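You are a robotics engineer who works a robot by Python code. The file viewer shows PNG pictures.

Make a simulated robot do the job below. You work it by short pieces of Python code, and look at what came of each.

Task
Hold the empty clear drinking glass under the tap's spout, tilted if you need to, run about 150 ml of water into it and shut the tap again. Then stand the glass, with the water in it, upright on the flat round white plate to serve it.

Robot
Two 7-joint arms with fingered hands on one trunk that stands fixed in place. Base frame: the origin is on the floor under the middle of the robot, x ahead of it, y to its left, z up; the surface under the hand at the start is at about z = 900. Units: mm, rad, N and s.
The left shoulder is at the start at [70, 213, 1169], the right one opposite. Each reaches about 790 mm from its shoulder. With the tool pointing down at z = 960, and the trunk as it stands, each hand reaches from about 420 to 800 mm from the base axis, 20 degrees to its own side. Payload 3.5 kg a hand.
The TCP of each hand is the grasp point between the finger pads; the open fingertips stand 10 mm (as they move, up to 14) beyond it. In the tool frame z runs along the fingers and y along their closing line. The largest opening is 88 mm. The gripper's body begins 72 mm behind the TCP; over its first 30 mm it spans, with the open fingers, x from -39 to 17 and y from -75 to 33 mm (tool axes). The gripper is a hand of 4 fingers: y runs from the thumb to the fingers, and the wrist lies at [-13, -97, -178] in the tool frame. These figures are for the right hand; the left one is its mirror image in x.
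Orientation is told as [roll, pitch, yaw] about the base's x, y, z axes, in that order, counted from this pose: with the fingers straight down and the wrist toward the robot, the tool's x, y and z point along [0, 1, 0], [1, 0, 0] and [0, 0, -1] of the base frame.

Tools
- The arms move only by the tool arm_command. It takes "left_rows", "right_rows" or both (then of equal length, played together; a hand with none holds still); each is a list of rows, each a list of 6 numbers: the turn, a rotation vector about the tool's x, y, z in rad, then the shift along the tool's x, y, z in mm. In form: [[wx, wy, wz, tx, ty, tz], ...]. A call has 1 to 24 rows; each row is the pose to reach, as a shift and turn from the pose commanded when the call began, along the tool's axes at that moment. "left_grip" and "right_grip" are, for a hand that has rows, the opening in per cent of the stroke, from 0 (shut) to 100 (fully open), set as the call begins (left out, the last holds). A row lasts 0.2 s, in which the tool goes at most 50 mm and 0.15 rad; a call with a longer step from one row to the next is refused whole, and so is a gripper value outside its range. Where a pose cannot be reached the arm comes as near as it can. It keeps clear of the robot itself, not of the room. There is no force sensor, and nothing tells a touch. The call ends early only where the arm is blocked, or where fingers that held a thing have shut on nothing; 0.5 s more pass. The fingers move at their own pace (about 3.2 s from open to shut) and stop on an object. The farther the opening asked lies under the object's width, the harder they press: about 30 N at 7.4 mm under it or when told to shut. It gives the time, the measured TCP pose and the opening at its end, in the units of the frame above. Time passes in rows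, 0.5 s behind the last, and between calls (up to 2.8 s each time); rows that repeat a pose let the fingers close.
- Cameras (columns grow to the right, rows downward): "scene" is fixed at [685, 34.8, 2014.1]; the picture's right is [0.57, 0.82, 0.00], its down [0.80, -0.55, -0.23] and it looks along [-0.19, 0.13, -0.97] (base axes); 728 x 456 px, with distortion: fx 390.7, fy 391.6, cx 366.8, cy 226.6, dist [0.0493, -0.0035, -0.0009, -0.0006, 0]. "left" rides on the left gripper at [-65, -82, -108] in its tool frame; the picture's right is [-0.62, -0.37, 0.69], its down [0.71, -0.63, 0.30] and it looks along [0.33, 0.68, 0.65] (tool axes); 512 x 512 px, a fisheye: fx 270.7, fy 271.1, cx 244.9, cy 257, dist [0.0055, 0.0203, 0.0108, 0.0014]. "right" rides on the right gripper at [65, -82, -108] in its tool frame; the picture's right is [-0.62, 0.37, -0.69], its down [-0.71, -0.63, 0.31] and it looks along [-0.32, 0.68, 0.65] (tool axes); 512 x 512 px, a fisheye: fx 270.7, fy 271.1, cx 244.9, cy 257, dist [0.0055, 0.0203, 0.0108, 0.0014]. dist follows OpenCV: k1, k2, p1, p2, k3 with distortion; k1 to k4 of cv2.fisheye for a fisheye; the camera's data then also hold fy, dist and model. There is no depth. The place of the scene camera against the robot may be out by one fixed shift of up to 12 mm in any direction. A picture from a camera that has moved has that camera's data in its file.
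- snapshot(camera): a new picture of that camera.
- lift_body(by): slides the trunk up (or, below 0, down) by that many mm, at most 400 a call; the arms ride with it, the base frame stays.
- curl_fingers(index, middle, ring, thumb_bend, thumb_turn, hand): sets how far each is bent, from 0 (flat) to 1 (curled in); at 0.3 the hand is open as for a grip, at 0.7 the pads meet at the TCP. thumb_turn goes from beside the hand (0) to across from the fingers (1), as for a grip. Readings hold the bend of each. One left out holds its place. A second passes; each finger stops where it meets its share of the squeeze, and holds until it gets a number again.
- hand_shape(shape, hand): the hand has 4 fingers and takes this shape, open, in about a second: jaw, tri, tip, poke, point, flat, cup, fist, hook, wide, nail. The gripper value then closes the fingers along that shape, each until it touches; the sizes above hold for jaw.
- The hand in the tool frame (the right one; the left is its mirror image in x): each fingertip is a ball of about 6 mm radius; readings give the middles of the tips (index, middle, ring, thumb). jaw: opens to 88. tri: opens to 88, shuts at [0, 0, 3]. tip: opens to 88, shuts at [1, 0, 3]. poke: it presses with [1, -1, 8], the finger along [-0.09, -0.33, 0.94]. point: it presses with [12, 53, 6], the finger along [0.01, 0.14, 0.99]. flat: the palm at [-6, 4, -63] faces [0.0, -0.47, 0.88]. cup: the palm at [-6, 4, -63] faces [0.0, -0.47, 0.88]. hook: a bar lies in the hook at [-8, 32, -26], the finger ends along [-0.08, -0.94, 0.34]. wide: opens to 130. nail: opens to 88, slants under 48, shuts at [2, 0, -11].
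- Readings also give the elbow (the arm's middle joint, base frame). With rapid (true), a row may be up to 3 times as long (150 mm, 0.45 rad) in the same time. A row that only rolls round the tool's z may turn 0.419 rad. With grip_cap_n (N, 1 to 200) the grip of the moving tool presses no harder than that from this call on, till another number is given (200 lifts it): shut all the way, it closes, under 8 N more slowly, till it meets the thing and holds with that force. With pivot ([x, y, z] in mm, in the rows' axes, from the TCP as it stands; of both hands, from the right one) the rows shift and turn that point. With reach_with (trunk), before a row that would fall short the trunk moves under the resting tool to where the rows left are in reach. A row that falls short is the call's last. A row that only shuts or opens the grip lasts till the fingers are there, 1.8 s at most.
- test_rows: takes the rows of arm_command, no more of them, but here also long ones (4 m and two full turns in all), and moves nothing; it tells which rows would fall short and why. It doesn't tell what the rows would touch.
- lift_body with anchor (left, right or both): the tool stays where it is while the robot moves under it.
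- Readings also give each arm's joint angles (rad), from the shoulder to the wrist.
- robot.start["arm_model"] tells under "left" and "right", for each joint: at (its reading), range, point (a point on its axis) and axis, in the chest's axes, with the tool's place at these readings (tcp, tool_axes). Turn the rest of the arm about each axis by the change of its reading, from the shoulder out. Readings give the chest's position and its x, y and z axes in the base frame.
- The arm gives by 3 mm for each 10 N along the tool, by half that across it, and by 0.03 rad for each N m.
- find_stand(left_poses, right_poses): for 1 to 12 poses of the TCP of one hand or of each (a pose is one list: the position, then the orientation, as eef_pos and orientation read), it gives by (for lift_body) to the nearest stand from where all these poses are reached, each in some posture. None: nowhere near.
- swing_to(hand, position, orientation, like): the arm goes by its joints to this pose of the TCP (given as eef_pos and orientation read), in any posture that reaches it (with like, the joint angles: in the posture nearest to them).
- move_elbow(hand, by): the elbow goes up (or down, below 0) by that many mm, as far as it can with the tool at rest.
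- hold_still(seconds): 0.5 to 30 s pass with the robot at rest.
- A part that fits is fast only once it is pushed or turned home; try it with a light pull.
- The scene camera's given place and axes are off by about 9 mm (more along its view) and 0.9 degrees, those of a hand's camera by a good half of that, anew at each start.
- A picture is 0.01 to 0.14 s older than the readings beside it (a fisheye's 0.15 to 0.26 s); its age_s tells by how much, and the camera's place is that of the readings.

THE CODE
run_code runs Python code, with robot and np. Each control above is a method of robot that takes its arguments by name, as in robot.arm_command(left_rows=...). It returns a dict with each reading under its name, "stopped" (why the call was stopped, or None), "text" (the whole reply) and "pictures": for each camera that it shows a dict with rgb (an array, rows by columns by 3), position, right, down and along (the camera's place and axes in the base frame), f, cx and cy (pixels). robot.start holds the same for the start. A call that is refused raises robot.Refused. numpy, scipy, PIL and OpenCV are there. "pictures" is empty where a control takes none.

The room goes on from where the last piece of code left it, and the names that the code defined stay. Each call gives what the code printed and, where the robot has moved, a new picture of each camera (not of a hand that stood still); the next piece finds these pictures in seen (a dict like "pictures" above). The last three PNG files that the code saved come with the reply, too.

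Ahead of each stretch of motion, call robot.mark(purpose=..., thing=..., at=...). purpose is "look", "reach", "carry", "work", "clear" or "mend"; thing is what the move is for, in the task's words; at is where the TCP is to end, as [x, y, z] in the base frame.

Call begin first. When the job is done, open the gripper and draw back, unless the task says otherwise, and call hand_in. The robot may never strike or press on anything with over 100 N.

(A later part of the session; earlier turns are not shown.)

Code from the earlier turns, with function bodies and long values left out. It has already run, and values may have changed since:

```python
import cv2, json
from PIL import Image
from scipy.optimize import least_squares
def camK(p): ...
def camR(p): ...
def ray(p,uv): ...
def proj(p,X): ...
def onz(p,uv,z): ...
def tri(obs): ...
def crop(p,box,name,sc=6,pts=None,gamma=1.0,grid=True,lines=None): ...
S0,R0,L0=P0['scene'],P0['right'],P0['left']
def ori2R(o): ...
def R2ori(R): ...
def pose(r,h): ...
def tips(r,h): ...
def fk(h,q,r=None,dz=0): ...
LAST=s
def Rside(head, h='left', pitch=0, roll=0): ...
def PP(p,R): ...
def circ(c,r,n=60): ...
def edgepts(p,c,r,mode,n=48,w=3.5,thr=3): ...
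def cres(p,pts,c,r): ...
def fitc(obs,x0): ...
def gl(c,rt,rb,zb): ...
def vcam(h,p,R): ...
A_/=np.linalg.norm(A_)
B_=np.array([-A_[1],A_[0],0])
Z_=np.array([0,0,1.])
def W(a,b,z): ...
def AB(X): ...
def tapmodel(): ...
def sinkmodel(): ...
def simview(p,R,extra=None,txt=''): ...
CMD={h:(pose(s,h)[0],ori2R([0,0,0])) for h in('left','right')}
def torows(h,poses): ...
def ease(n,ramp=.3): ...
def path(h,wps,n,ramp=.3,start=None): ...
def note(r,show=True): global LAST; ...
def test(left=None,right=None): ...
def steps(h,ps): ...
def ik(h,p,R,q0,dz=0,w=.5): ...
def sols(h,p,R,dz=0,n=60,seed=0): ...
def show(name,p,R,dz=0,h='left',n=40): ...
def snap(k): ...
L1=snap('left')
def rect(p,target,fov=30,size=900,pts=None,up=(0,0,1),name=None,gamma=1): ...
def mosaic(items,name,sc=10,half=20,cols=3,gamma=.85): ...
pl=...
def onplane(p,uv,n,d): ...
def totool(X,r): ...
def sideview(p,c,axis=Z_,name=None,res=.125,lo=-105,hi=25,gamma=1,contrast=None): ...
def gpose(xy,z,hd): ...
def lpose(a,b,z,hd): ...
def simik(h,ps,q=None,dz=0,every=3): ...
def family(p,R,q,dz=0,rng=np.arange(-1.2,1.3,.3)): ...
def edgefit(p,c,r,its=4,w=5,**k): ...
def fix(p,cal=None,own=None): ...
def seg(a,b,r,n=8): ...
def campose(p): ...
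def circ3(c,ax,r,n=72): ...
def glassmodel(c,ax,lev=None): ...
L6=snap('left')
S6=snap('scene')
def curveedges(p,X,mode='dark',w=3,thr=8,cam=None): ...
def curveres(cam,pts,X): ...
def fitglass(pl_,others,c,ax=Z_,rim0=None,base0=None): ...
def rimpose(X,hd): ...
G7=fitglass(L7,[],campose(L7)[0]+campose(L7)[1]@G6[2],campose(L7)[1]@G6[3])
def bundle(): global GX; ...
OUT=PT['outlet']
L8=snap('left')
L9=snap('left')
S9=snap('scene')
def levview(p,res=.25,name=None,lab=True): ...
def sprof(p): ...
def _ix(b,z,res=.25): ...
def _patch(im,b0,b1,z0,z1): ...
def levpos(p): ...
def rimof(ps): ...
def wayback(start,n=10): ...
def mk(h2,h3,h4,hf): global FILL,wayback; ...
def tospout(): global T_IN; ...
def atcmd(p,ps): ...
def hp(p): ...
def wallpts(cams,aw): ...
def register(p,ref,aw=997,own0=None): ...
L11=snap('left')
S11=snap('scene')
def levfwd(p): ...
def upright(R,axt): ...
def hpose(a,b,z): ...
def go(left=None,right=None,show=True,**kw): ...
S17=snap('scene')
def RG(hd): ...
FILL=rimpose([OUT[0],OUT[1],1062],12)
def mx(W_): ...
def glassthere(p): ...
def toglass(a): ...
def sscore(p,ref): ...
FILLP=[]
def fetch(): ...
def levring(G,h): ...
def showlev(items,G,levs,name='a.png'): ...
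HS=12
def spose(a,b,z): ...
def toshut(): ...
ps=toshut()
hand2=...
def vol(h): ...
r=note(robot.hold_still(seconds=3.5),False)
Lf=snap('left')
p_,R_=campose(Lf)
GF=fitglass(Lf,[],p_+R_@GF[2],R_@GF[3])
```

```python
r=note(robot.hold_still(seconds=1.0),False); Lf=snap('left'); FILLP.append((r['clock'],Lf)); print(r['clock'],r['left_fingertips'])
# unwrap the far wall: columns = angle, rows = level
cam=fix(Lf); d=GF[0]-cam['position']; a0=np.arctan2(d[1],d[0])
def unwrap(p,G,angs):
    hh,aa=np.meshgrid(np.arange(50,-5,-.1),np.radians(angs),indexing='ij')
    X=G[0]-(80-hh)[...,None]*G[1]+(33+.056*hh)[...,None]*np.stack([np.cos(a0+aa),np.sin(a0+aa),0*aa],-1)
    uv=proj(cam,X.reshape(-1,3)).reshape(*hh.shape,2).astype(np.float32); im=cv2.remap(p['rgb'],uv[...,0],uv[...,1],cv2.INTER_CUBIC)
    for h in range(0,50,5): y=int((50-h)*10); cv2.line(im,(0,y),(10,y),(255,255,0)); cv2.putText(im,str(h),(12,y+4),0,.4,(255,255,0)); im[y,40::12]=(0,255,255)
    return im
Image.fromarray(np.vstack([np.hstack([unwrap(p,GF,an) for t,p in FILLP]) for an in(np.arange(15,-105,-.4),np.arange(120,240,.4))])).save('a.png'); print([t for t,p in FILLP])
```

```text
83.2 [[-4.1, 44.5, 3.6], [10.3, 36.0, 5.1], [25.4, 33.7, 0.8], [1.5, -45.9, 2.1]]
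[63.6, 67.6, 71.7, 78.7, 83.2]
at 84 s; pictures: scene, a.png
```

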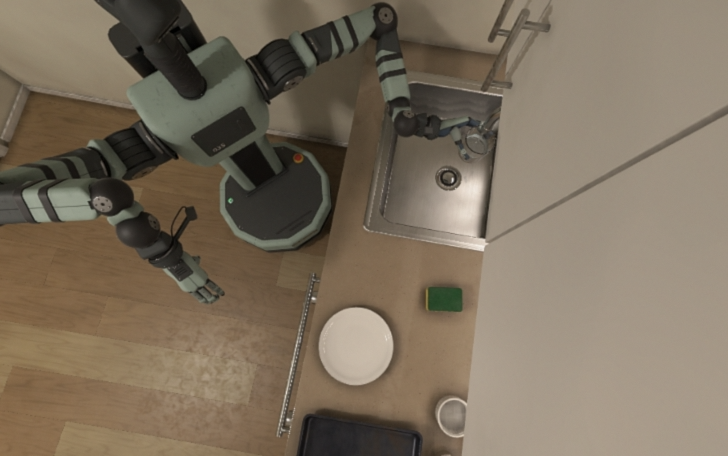

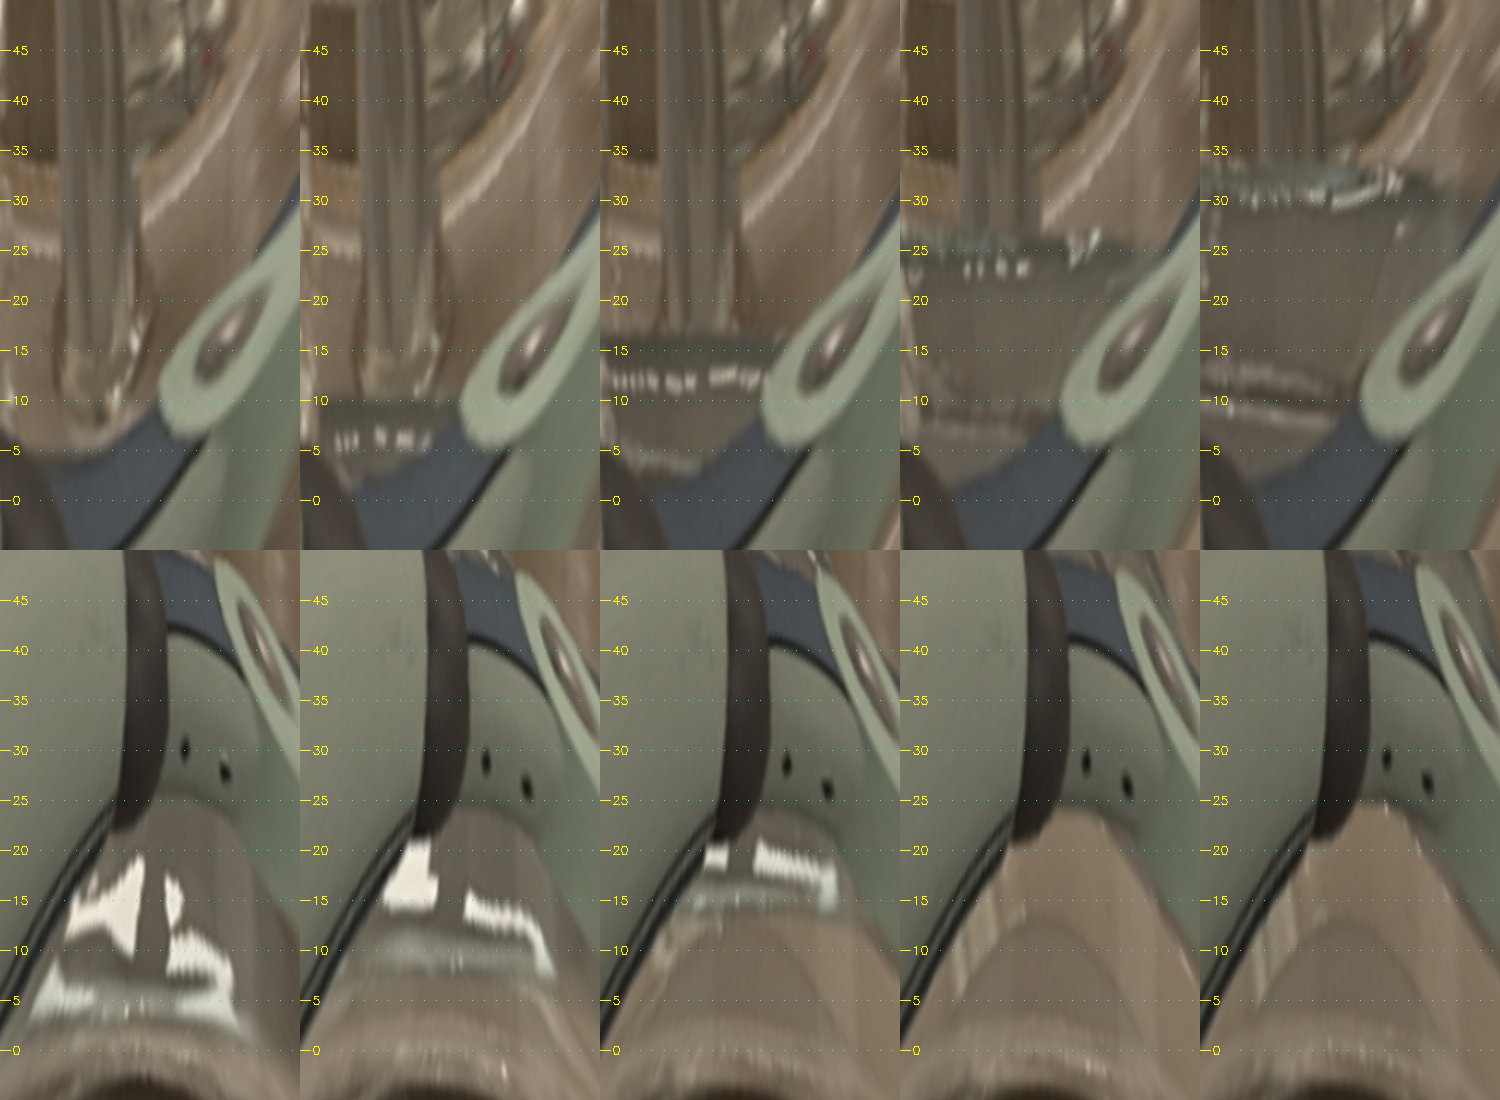

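```python
ps=toshut(); SREF=np.mean([sprof(p) for p in (S9,S11,S17)],0)
r=note(robot.hold_still(seconds=0.5),False); rem=88.3-r['clock']; print(r['clock'],rem)
if rem>0.6: r=note(robot.hold_still(seconds=max(.5,round(rem-.15,1))),False); print(r['clock'])
elif rem>0.15: ps=[FILL]*int(round(rem/.2))+ps
robot.mark(purpose='work',thing="the tap's lever, to shut the tap",at=[float(v) for v in ps[-1][0].round()])
r=go(ps); acmd=925; SH=[]
for k in range(3):
    Sx=snap('scene'); sc=sscore(Sx,SREF); SH.append(Sx); print(r['clock'],acmd,np.round(sc,2),r['left_fingertips'],AB(tips(r,'left'))[0],'lag',AB(pose(r,'left')[0]-CMD['left'][0]).round(1))
    if r['stopped'] or sc[0]<3.3 or k==2: break
    acmd+=2.5; r=go([(CMD['left'][0]+2.5*A_,CMD['left'][1])]*2,show=False)
Image.fromarray(np.hstack([crop(p,(445,115,505,195),None,8) for p in SH])).save('b.png')
```

```text
87.2 1.0999999999999943
88.3
t 92.1 stopped None chest [2.0, -0.2, 1118.9]
left [ 679.4  584.5 1039.4] err [-4.346 -0.182  0.681] [ 0.074 -0.254  0.593] gap 81.7 [0.33, 0.43, 0.44, 0.35, 0.98] q [1.477, 1.086, 1.485, 1.213, -0.005, 0.981, -0.084] elbow [231.3, 465.0, 1101.5]
right [ 426.8 -210.2 1111.8] err [-0.8  1.5  0.6] [-0.    -0.     0.115] gap 87.7 [0.3, 0.3, 0.3, 0.3, 0.97] q [2.826, 0.805, 0.986, 2.189, 1.234, -0.264, -0.265] elbow [154.2, -409.3, 1326.2]
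92.1 925 [1.01 0.39] [[-4.2, 45.3, 4.0], [8.6, 36.1, 4.3], [24.8, 33.7, 0.9], [1.6, -46.3, 1.8]] [ 922.229  -40.795 1048.845] lag [-3.2  3.   0.7]
at 92 s; pictures: scene, left, b.png
```

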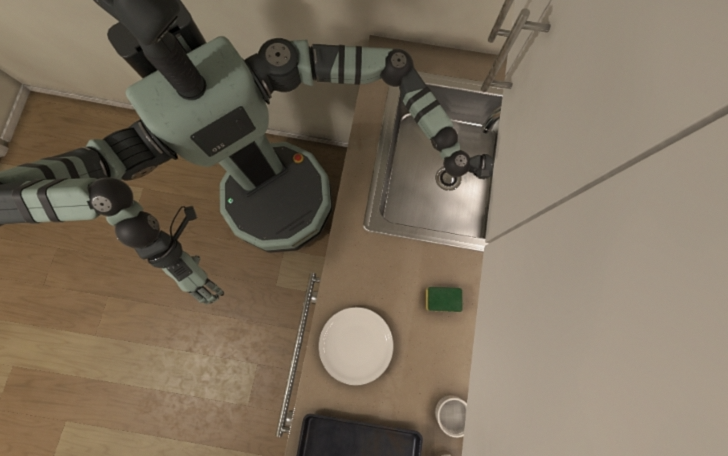

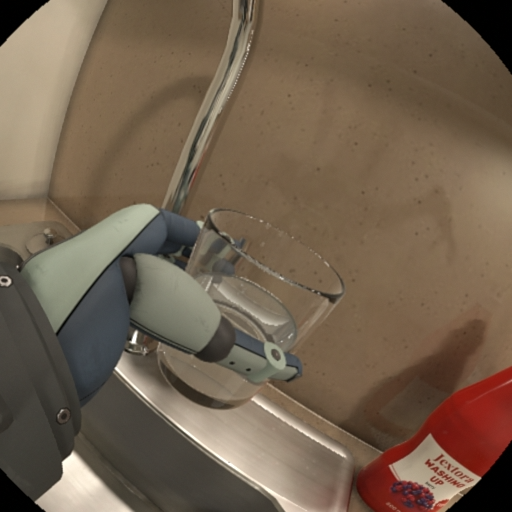

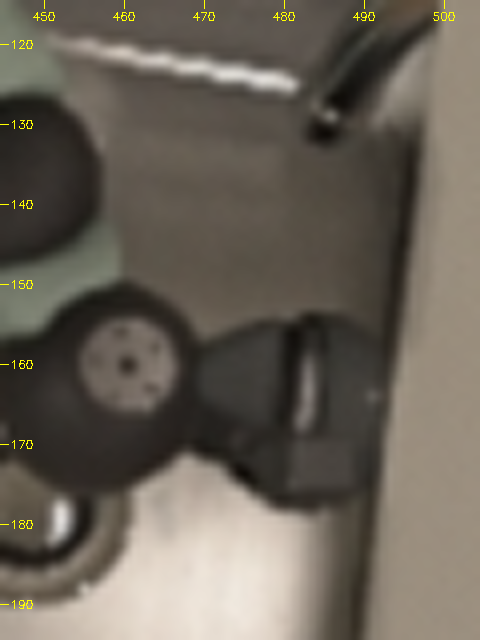

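```python
L20=snap('left'); S20=snap('scene'); print(sscore(S20,SREF))
p_,R_=campose(L20); G20=fitglass(L20,[],p_+R_@GF[2],R_@GF[3])
cam=fix(L20); d=G20[0]-cam['position']; a0=np.arctan2(d[1],d[0])
Image.fromarray(unwrap(L20,G20,np.arange(40,-200,-.25))).save('b.png')
crop(L20,(150,195,350,415),'c.png',4,pts=proj(cam,levring(G20,41)))
print(register(L20,L8,1002))
top=onplane(L8,(234.5,194.2),A_,932); print(AB(top))
print('shut reference check',[ (proj(fix(p),top)-uv).round(1) for p,uv in((L9,(215,193)),(L11,(221,196.5)))])
crop(L20,(190,205,280,295),'a.png',11,pts=proj(fix(L20),[top,top-4*A_,top-8*A_,tips(LAST,'left')[0]]),gamma=.8); print(proj(fix(L20),[top,top-4*A_,top-8*A_]))
```

```text
(np.float64(1.0734875137079947), np.float64(0.4055799505478449))
rim [ 679.171  582.521 1074.691] tilt deg [ 2.87  -0.358] in tool [-33.533   2.827  -7.908] [-0.98   0.122 -0.158] res 0.34392955724403373 [38, 26]
(array([ 0.014,  0.006, -0.009,  0.058, -4.438, -0.631]), 0.82)
[ 932.     -43.067 1056.143]
shut reference check [array([0.9, 1.4]), array([1.4, 0.9])]
[[246.55  240.318]
 [244.111 241.133]
 [241.576 241.981]]
at 92 s; pictures: b.png, c.png, a.png
```

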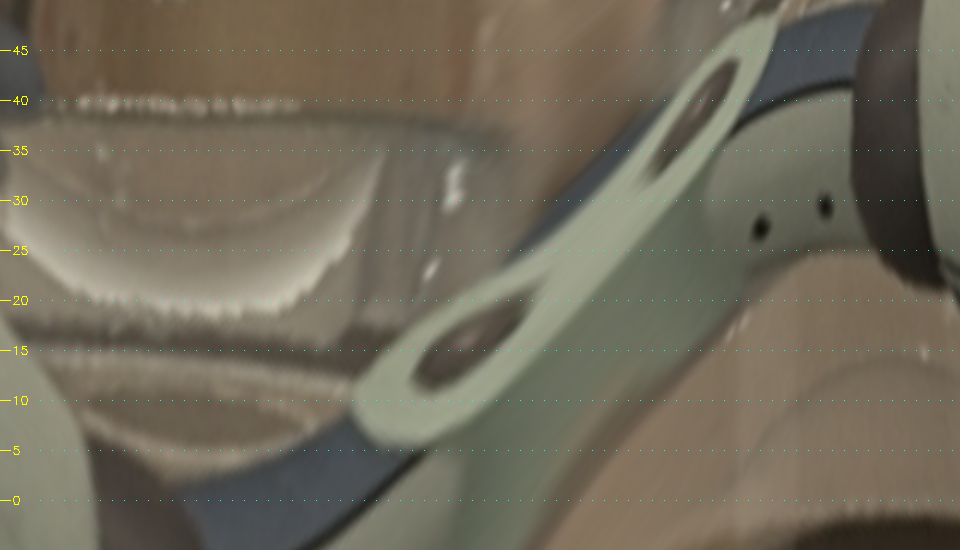

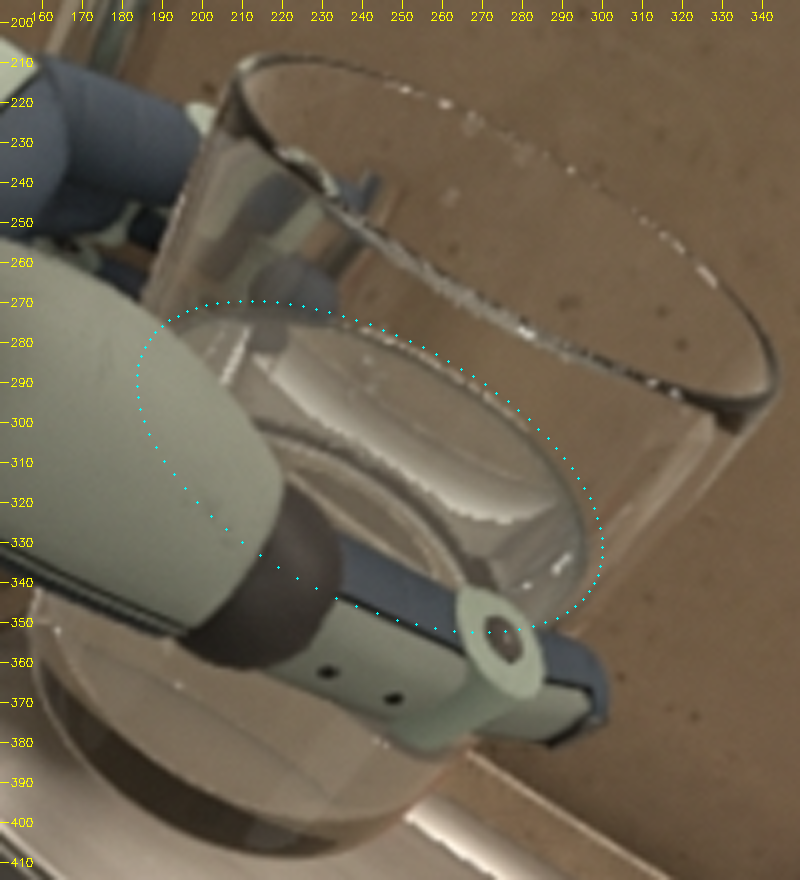

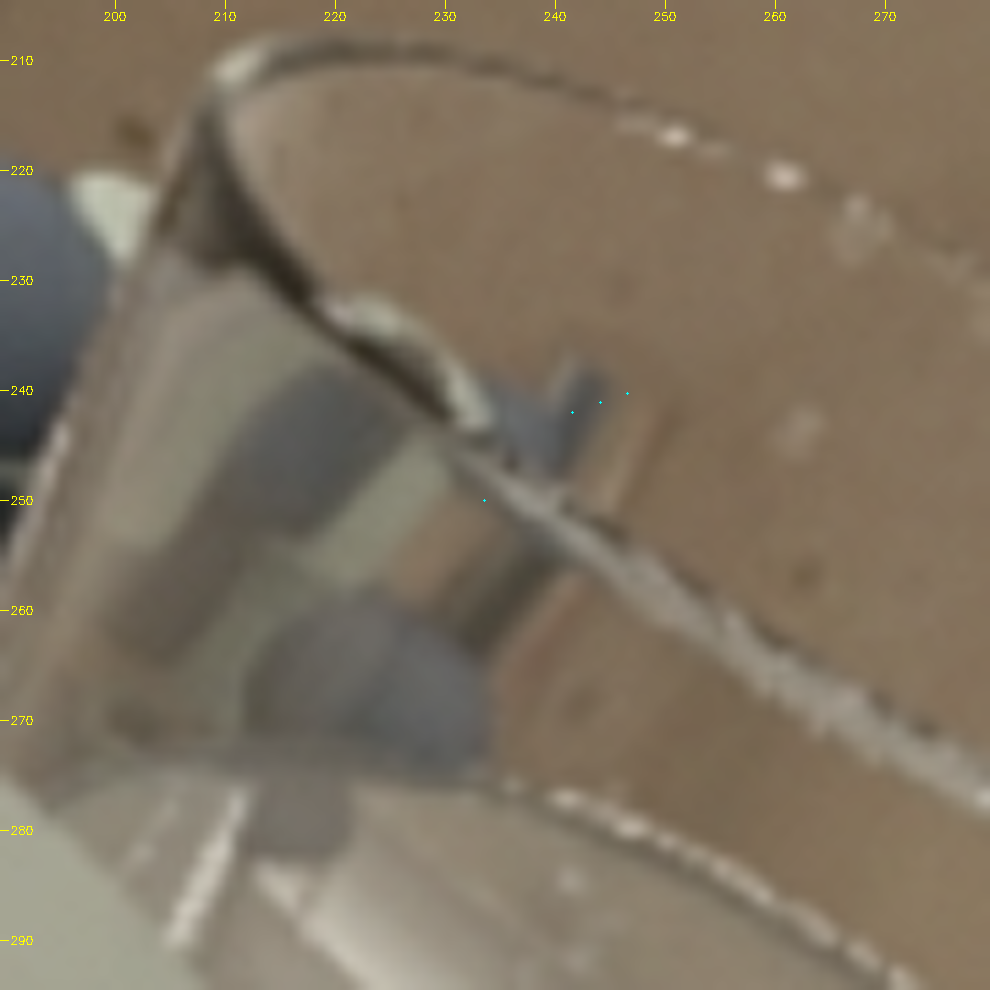

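```python
L20['own']=np.zeros(6); R20=snap('right')
for it in range(3):
    PO=[(p,edgepts(p,pl[:3],pl[3],'edge',w=3,thr=8)) for p in (S20,R20,R0,L0,L1,L6)]; pl,e2=fitc(PO,pl)
print('plate',pl,e2,[len(e) for p,e in PO])
o=least_squares(lambda x:cres(fix(S20),PO[0][1],[x[0],x[1],pl[2]],pl[3]),pl[:2]); print('now in scene',o.x)
RIM20=G20[2]+np.array([-.8,-2,-1.5])
Rq=upright(RG(-50),G20[3]); OVER=(np.r_[pl[:2],905+90+28]-Rq@RIM20,Rq)
c0=CMD['left']; Rm=upright(RG(-22),G20[3])
ps=path('left',[(c0[0]-A_*38-B_*6,c0[1]),(np.array([690,270,1068.])-Rm@RIM20,Rm),(OVER[0]+[-8,35,22],Rq),OVER],23,.25)
print(steps('left',ps),test(ps+[(OVER[0]-Z_*33,Rq)])); simik('left',ps+[(OVER[0]-Z_*33,Rq)])
rect(L6,pl[:3],40,900,name='a.png',gamma=2.2,pts=np.r_[circ(pl[:3],pl[3]),circ(np.r_[pl[:2],905],60,30)]);
```

```text
plate [757.397 -28.668 918.549  99.792] 0.20489439558564843 [48, 47, 42, 48, 28, 42]
now in scene [756.844 -29.569]
(np.float64(37.7476769394655), 0.10082483263840285) every row is in reach
left fingertips at the last pose, as now bent (base frame): [[799.0, -5.0, 962.0], [792.0, -8.0, 948.0], [788.0, -4.0, 933.0], [727.0, -59.0, 946.0]]
2 [ 663.  560. 1039.] [ 1.48  1.13  1.48  1.36 -0.01  1.07 -0.09] 0.0 elbow [ 486.  171. 1103.] j5 [ 625.    1. 1063.] j6 [ 662.  -60. 1050.]
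5 [ 665.  479. 1038.] [ 1.49  1.1   1.44  1.55 -0.05  1.21 -0.1 ] 0.0 elbow [ 489.  162. 1103.] j5 [ 585.  -34. 1059.] j6 [ 609. -102. 1049.]
8 [ 679.  369. 1036.] [ 1.55  1.03  1.32  1.68 -0.21  1.14 -0.17] 0.0 elbow [ 492.  143. 1108.] j5 [ 548.  -65. 1047.] j6 [ 557. -137. 1042.]
11 [ 697.  260. 1032.] [ 1.55  0.9   1.27  1.68 -0.28  1.01 -0.19] 0.0 elbow [ 496.  102. 1107.] j5 [ 521. -109. 1038.] j6 [ 521. -181. 1036.]
14 [ 720.  150. 1027.] [ 1.53  0.7   1.29  1.55 -0.25  0.82 -0.17] 0.0 elbow [ 490.   44. 1102.] j5 [ 503. -168. 1035.] j6 [ 498. -240. 1031.]
17 [ 746.   43. 1016.] [ 1.5   0.43  1.31  1.28 -0.22  0.63 -0.13] 0.0 elbow [ 465.  -30. 1091.] j5 [ 479. -243. 1026.] j6 [ 474. -315. 1020.]
20 [760. -18. 996.] [ 1.44  0.22  1.31  1.03 -0.22  0.6  -0.11] 0.0 elbow [ 429.  -83. 1074.] j5 [ 447. -295. 1007.] j6 [ 443. -367. 1000.]
23 [763. -29. 955.] [ 1.36  0.13  1.26  0.87 -0.3   0.55 -0.11] 0.0 elbow [ 408.  -99. 1048.] j5 [ 438. -304.  965.] j6 [ 437. -377.  959.]
at 92 s; pictures: scene, a.png
```

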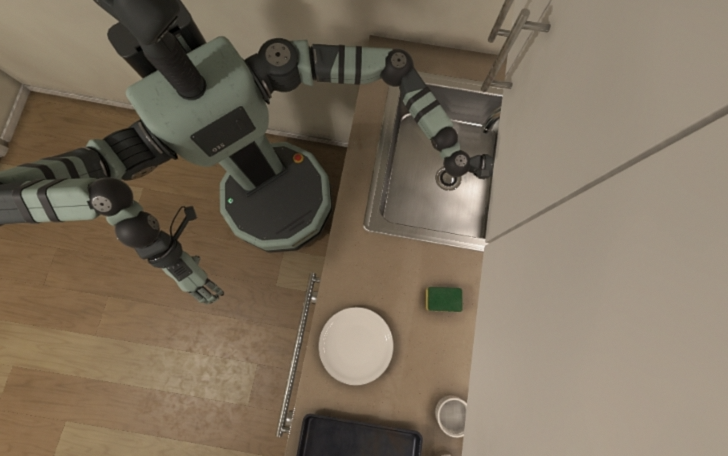

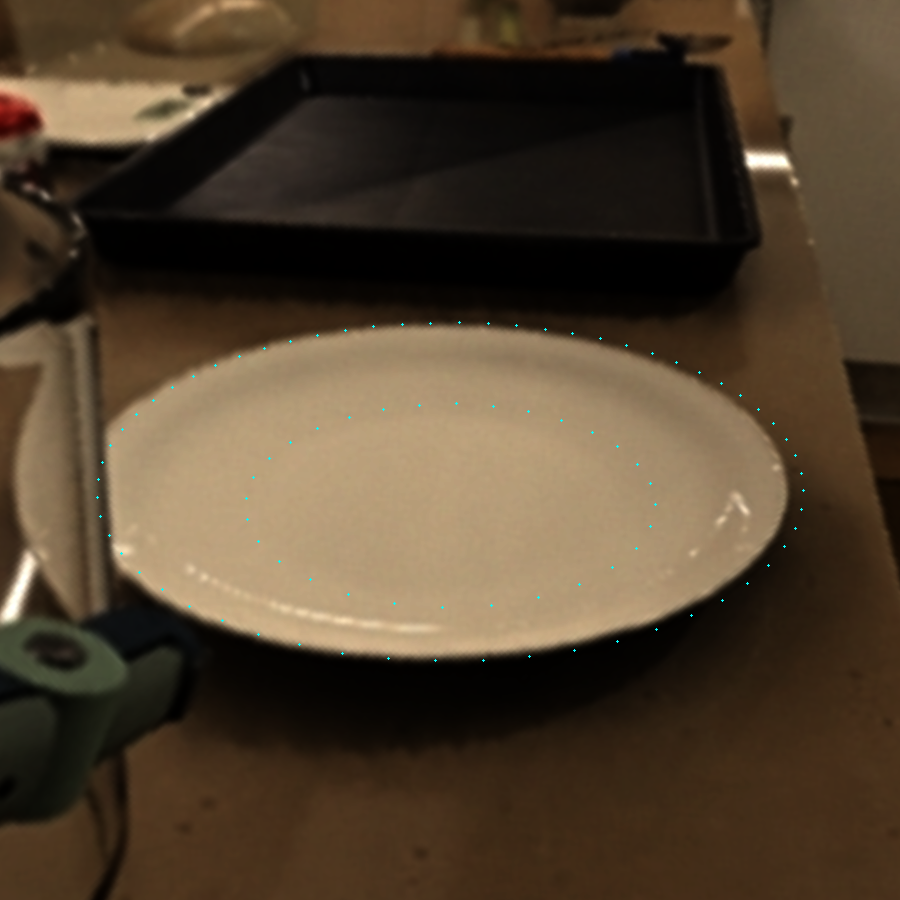

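```python
robot.mark(purpose='carry',thing='the glass with the water, onto the flat round white plate',at=[float(v) for v in (OVER[0]-Z_*28).round()])
r=go(ps); r21=r; print(r['left_fingertips']); print(AB(fk('left',r['left_joint angles'])[2]).round())
```

```text
t 97.8 stopped None chest [4.3, -1.3, 1119.0]
left [760.2 -28.8 987.3] err [-2.309  0.655 -0.469] [0.28  0.249 0.187] gap 81.7 [0.33, 0.43, 0.44, 0.35, 0.98] q [1.428, 0.19, 1.304, 1.023, -0.236, 0.623, -0.122] elbow [361.8, 239.1, 1070.0]
right [ 426.9 -212.3 1110.7] err [-0.7 -0.6 -0.5] [ 0.115  0.    -0.   ] gap 87.7 [0.3, 0.3, 0.3, 0.3, 0.97] q [2.831, 0.808, 0.988, 2.196, 1.236, -0.264, -0.262] elbow [152.5, -408.6, 1327.0]
[[-4.7, 44.7, 3.7], [8.6, 36.1, 4.3], [24.8, 33.7, 0.9], [1.6, -46.3, 1.8]]
[[ 152.   49. 1119.]
 [ 200.   97. 1119.]
 [ 272.   47. 1107.]
 [ 424.  -91. 1069.]
 [ 438. -303.  999.]
 [ 433. -374.  993.]
 [ 461. -421.  990.]]
at 98 s; pictures: scene, left
```

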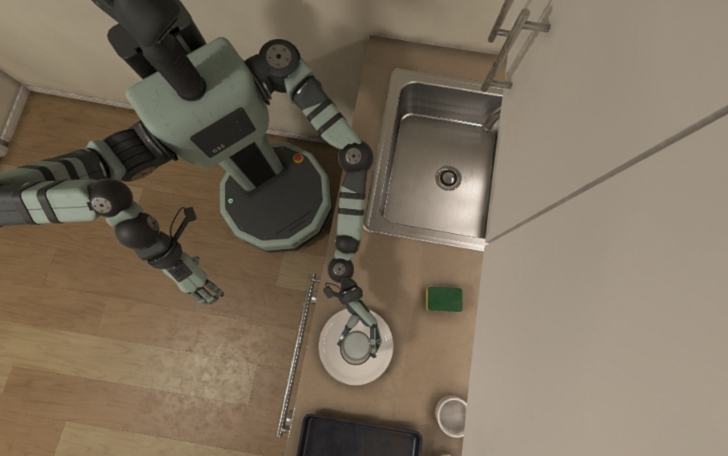

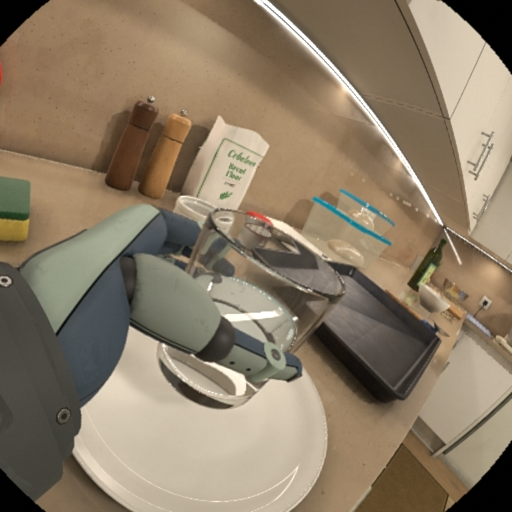

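```python
L21=snap('left'); S21=snap('scene'); R21=snap('right'); print('stream',sscore(S21,sprof(S6)))
p_,R_=campose(L21); G21=fitglass(L21,[],p_+R_@G20[2],R_@G20[3]); G21b=fitglass(L21,[S21,R21],G21[0],G21[1])
cam=fix(L21); d=G21[0]-cam['position']; a0=np.arctan2(d[1],d[0])
Image.fromarray(unwrap(L21,G21,np.arange(40,-120,-.25))).save('b.png')
c=proj(fix(R21),G21[0]-45*Z_).astype(int)
Image.fromarray(np.hstack([crop(R21,(c[0]-70,c[1]-60,c[0]+70,c[1]+80),None,6),crop(S21,(300,290,420,410),None,7)])).save('a.png')
sideview(R21,G21b[0],name='c.png',lo=-130,res=.16);
```

```text
stream (np.float64(0.9963968285504999), np.float64(0.3790600565886215))
rim [ 760.144  -27.656 1022.055] tilt deg [ 1.395 -0.578] in tool [-33.036   4.013  -6.812] [-0.981  0.134 -0.143] res 0.33170082599678763 [40, 29]
rim [ 759.446  -27.53  1022.397] tilt deg [ 1.079 -0.557] in tool [-33.336   3.593  -7.406] [-0.981  0.13  -0.147] res 0.7133134607818471 [37, 30, 64, 23]
at 98 s; pictures: b.png, a.png, c.png
```

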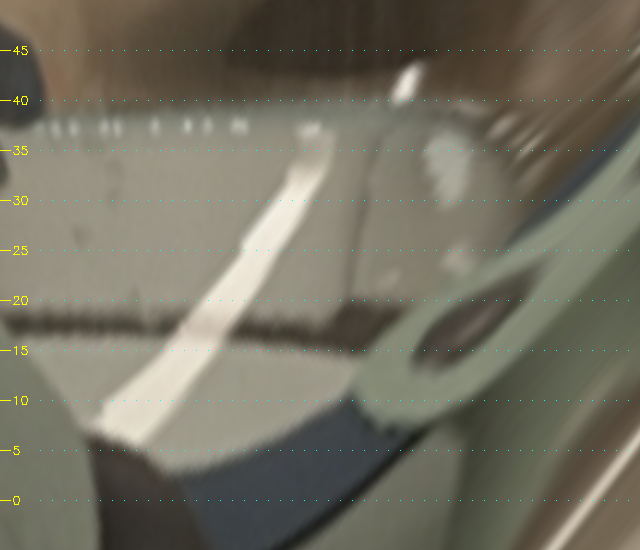

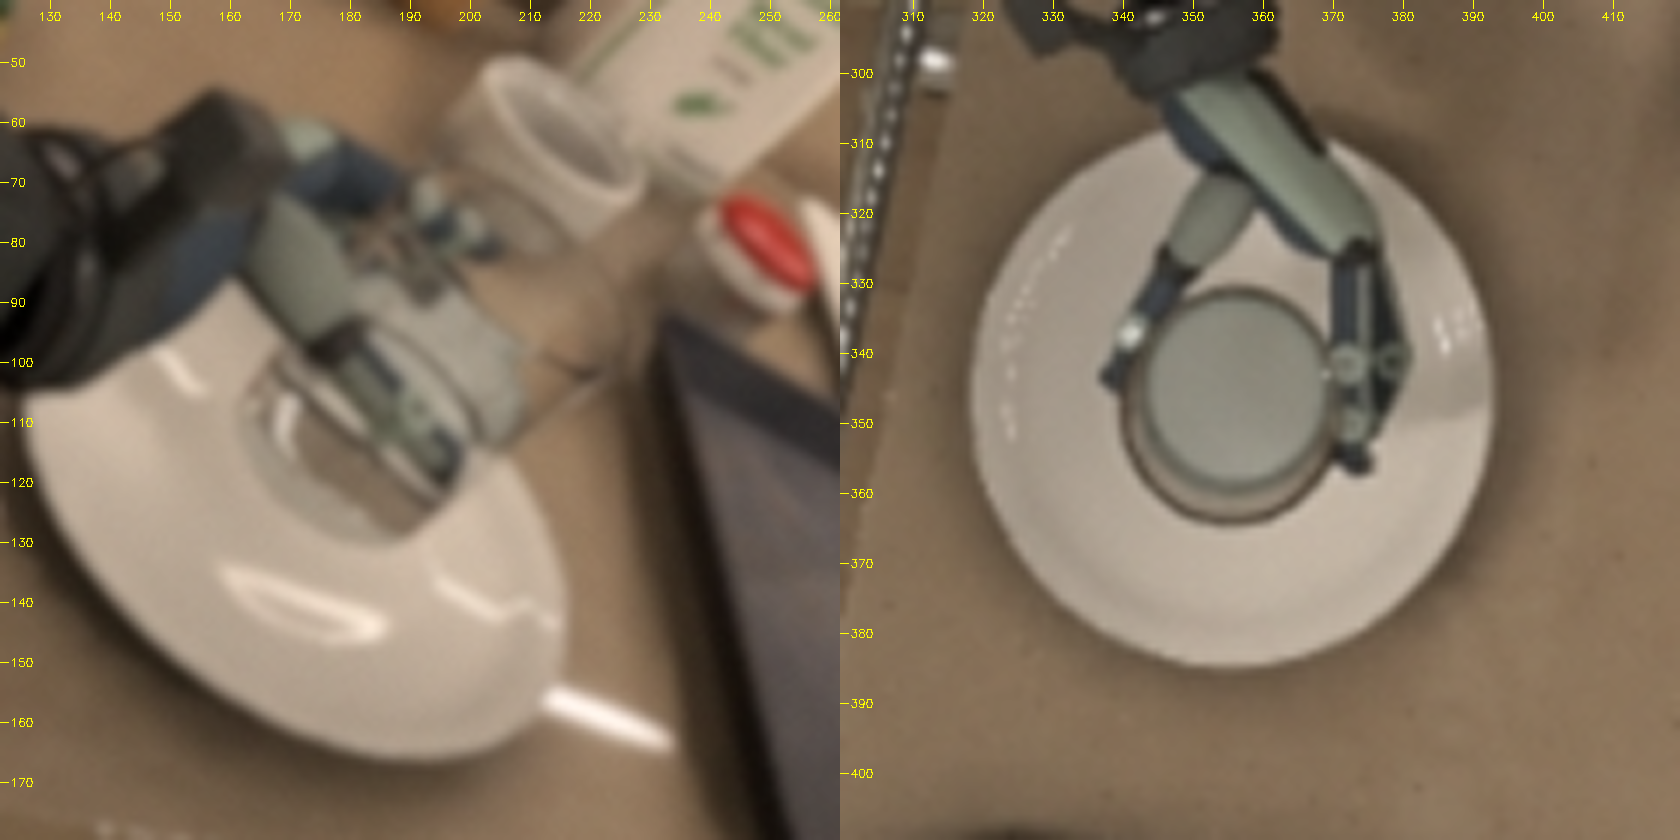

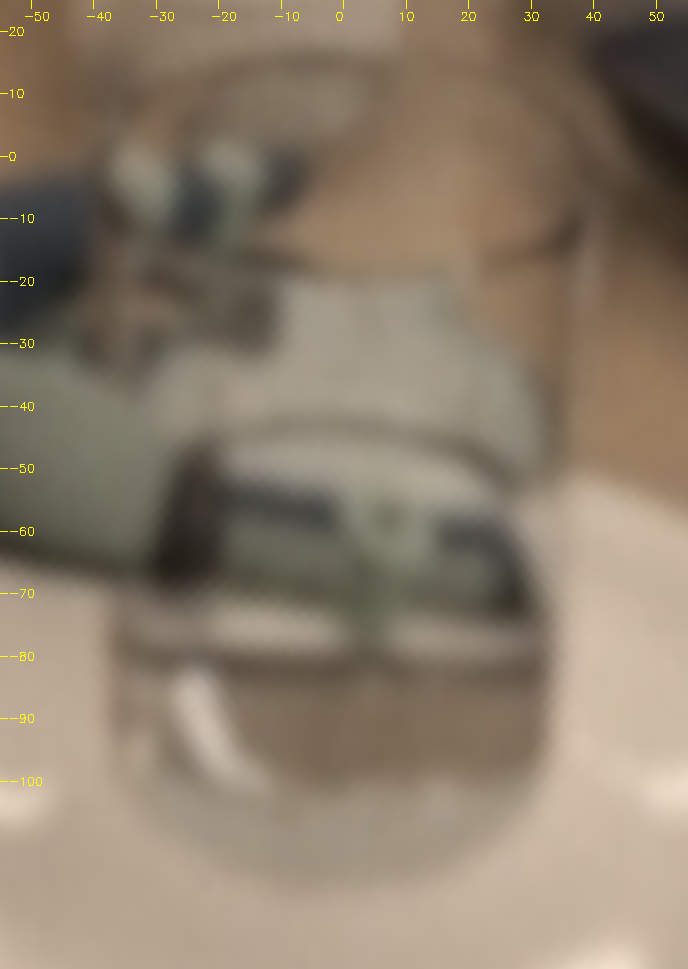

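```python
Rq2=upright(Rq,G21b[3]); piv=G21b[2]-90*G21b[3]
base=OVER[0]+Rq@piv+np.array([-.5,-2,-29.])
SET=(base-Rq2@piv,Rq2); print(SET[0],test([SET])[:30])
ps=path('left',[SET],7,.5)
r=go(ps); r22=r; print(r['left_fingertips']); print(AB(fk('left',r['left_joint angles'])[2]).round())
L22=snap('left'); p_,R_=campose(L22); G22=fitglass(L22,[],p_+R_@G21[2],R_@G21[3])
Image.fromarray(np.hstack([crop(L21,(140,195,350,430),None,4),crop(L22,(140,195,350,430),None,4)])).save('a.png')
```

```text
[761.239 -31.239 958.81 ] every row is in reach
left fin
t 99.6 stopped None chest [2.4, -0.6, 1120.3]
left [760.9 -31.  961.4] err [-0.339  0.239  2.59 ] [0.034 0.078 0.066] gap 82.3 [0.34, 0.43, 0.44, 0.35, 0.98] q [1.374, 0.147, 1.251, 0.934, -0.321, 0.593, -0.115] elbow [355.4, 227.6, 1051.3]
right [ 427.  -212.8 1111.9] err [-0.6 -1.1  0.7] [ 0.115  0.    -0.   ] gap 87.7 [0.3, 0.3, 0.3, 0.3, 0.97] q [2.829, 0.808, 0.986, 2.196, 1.236, -0.264, -0.262] elbow [152.5, -408.6, 1327.0]
[[-4.7, 44.7, 3.7], [8.6, 36.1, 4.3], [24.0, 34.0, 1.3], [-0.5, -46.1, 1.8]]
[[ 151.   51. 1121.]
 [ 199.   99. 1121.]
 [ 269.   46. 1104.]
 [ 413.  -96. 1054.]
 [ 435. -302.  970.]
 [ 432. -374.  964.]
 [ 460. -421.  962.]]
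rim [755.975 -29.441 995.356] tilt deg [ 0.405 -0.486] in tool [-34.172   2.138  -8.382] [-0.982  0.128 -0.137] res 0.6154938645629938 [38, 11]
at 100 s; pictures: scene, left, a.png
```

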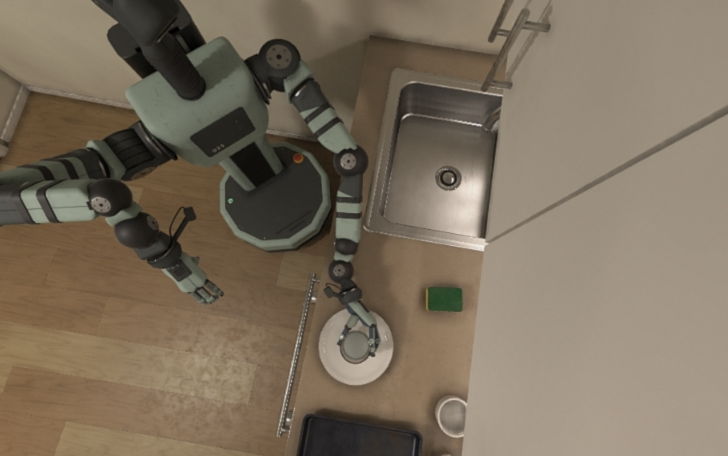

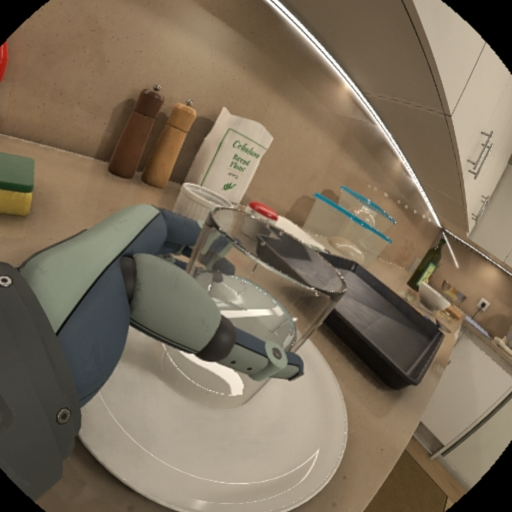

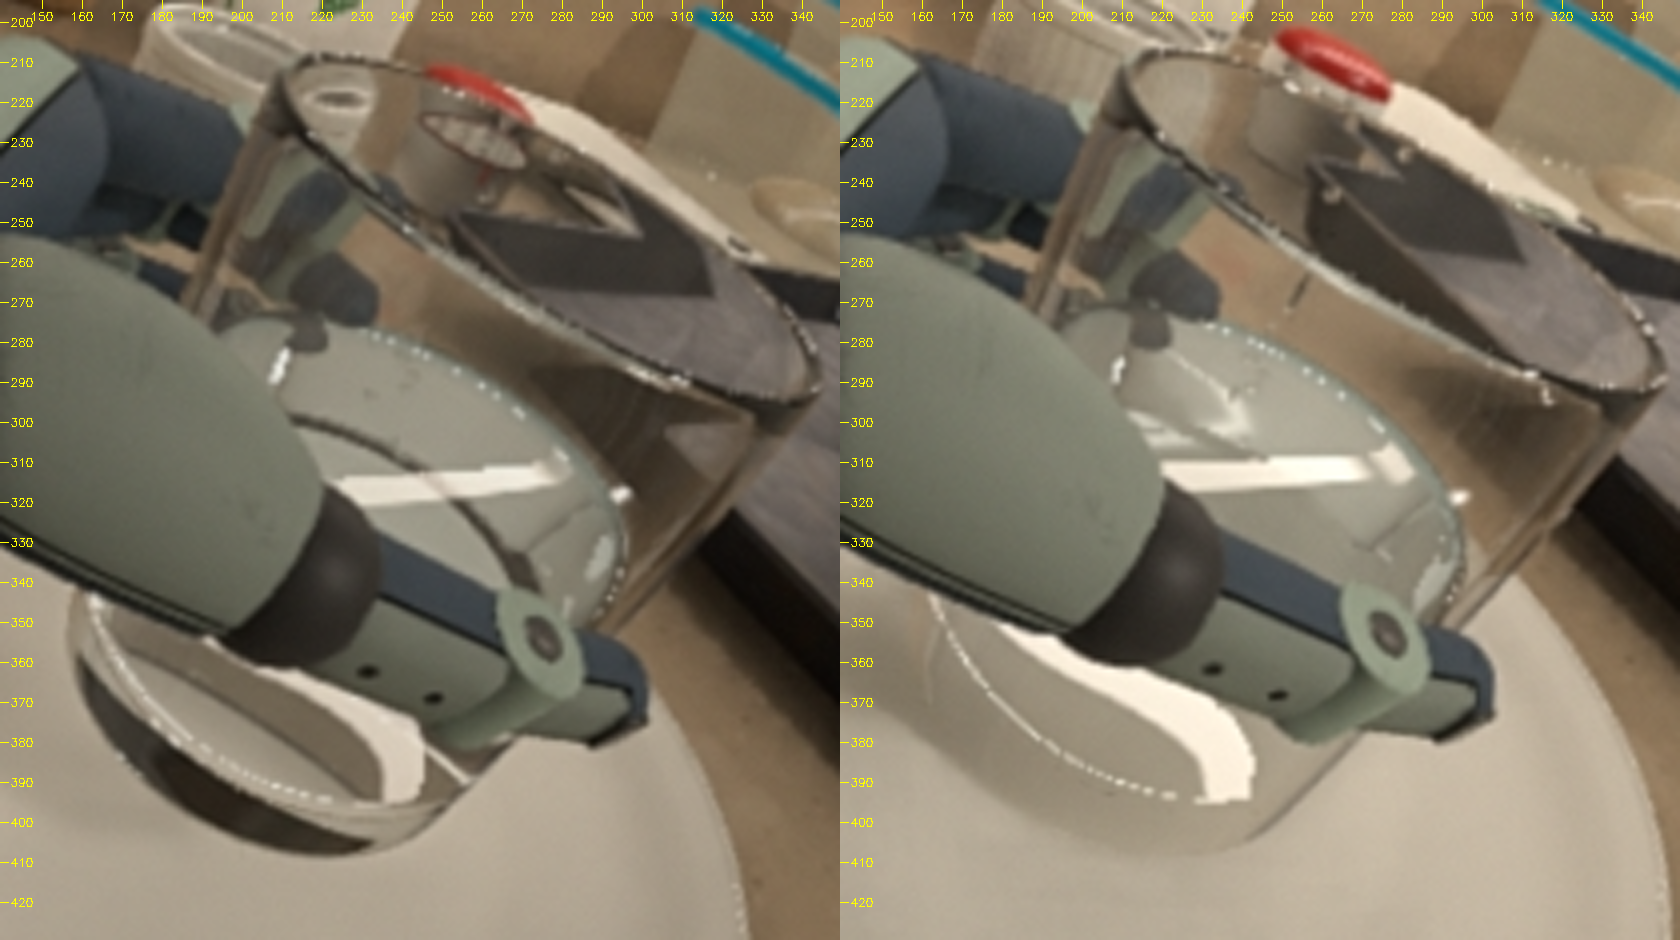

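```python
fw=Rq2[:,2]*[1,1,0]; fw/=np.linalg.norm(fw)
END=(SET[0]-fw*150+Z_*105,RG(-42))
robot.mark(purpose='clear',thing='the glass on the plate',at=[float(v) for v in END[0].round()])
r=go([SET],left_grip=100); print(r['left_fingertips'])
if r['left_finger_gap']>105:
    ps=path('left',[(SET[0]-fw*55+Z_*20,Rq2),END],10,.35); print(test(ps)[:30])
    r=go(ps)
```

```text
t 101.5 stopped None chest [4.1, -0.6, 1120.3]
left [759.7 -30.6 958.6] err [-1.539  0.639 -0.21 ] [-0.029  0.248  0.074] gap 130.0 [0.13, 0.15, 0.12, 0.0, 1.0] q [1.37, 0.147, 1.25, 0.937, -0.321, 0.595, -0.115] elbow [358.4, 227.6, 1054.2]
right [ 427.5 -212.8 1111.9] err [-0.1 -1.1  0.7] [ 0.115  0.    -0.   ] gap 87.7 [0.3, 0.3, 0.3, 0.3, 0.97] q [2.829, 0.806, 0.986, 2.196, 1.236, -0.264, -0.262] elbow [152.5, -408.6, 1327.0]
[[-5.2, 70.0, -11.7], [9.7, 70.6, -10.6], [22.5, 71.7, -13.2], [0.2, -70.8, -12.5]]
every row is in reach
left fin
t 104.7 stopped None chest [2.8, -0.7, 1119.1]
left [ 665.    83.7 1063.3] err [-0.008 -0.124 -0.51 ] [ 0.107  0.24  -0.227] gap 130.0 [0.13, 0.15, 0.12, 0.0, 1.0] q [1.593, 0.71, 1.407, 1.829, -0.017, 1.018, -0.138] elbow [314.4, 386.1, 1118.4]
right [ 427.9 -212.9 1110.4] err [ 0.3 -1.2 -0.8] [0. 0. 0.] gap 87.7 [0.3, 0.3, 0.3, 0.3, 0.97] q [2.831, 0.805, 0.988, 2.19, 1.237, -0.267, -0.265] elbow [153.9, -409.1, 1325.1]
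at 105 s; pictures: scene, left
```

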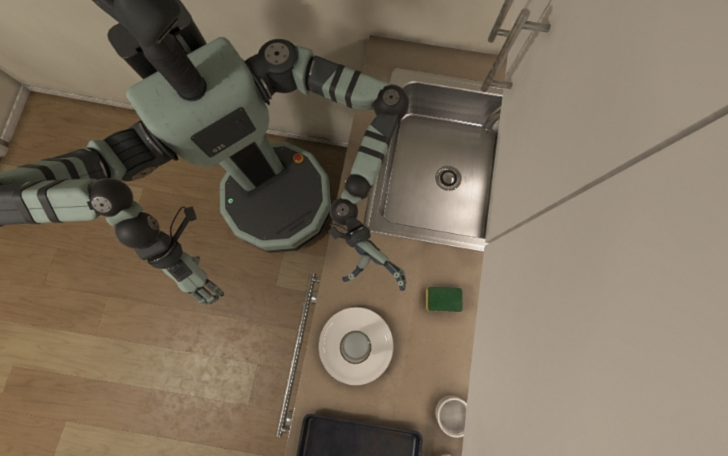

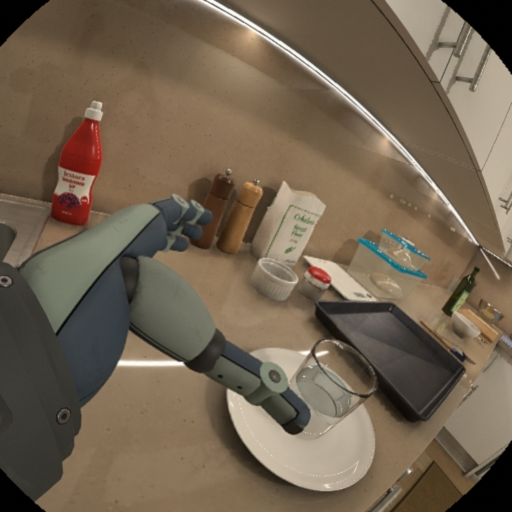

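```python
L23=snap('left'); S23=snap('scene'); R23=snap('right'); print('stream',sscore(S23,sprof(S6)))
ge=np.r_[pl[:2],995,38.7]
for it in range(3): ge,e=fitc([(p,edgepts(p,ge[:3],ge[3],'dark',thr=6,n=72)) for p in (S23,R23,L23)],ge)
print('glass',ge,e,'plate',pl)
e,c=edgefit(L23,ge[:3],38.7,w=3); print(c)
Image.fromarray(np.hstack([sideview(L23,c,lo=-125,hi=30,res=.16),sideview(R23,ge[:3],lo=-125,hi=30,res=.16)])).save('a.png')
uv=proj(fix(L23),c-45*Z_).astype(int); box=(max(uv[0]-70,0),max(uv[1]-70,0),min(uv[0]+70,512),min(uv[1]+70,512))
Image.fromarray(np.hstack([crop(L23,box,None,6),crop(L23,box,None,6,pts=proj(fix(L23),glassmodel(c,Z_,41)))])).save('b.png')
d=np.abs(S23['rgb'].astype(int)-S0['rgb']).max(2); Image.fromarray(np.clip(d*4,0,255).astype(np.uint8)).resize((1456,912)).save('c.png')
```

```text
stream (np.float64(0.729499318228316), np.float64(0.33336891201330776))
glass [754.58  -27.474 998.616  38.64 ] 0.6289962998665255 plate [757.397 -28.668 918.549  99.792]
[ 749.792  -25.643 1001.673]
at 105 s; pictures: a.png, b.png, c.png
```

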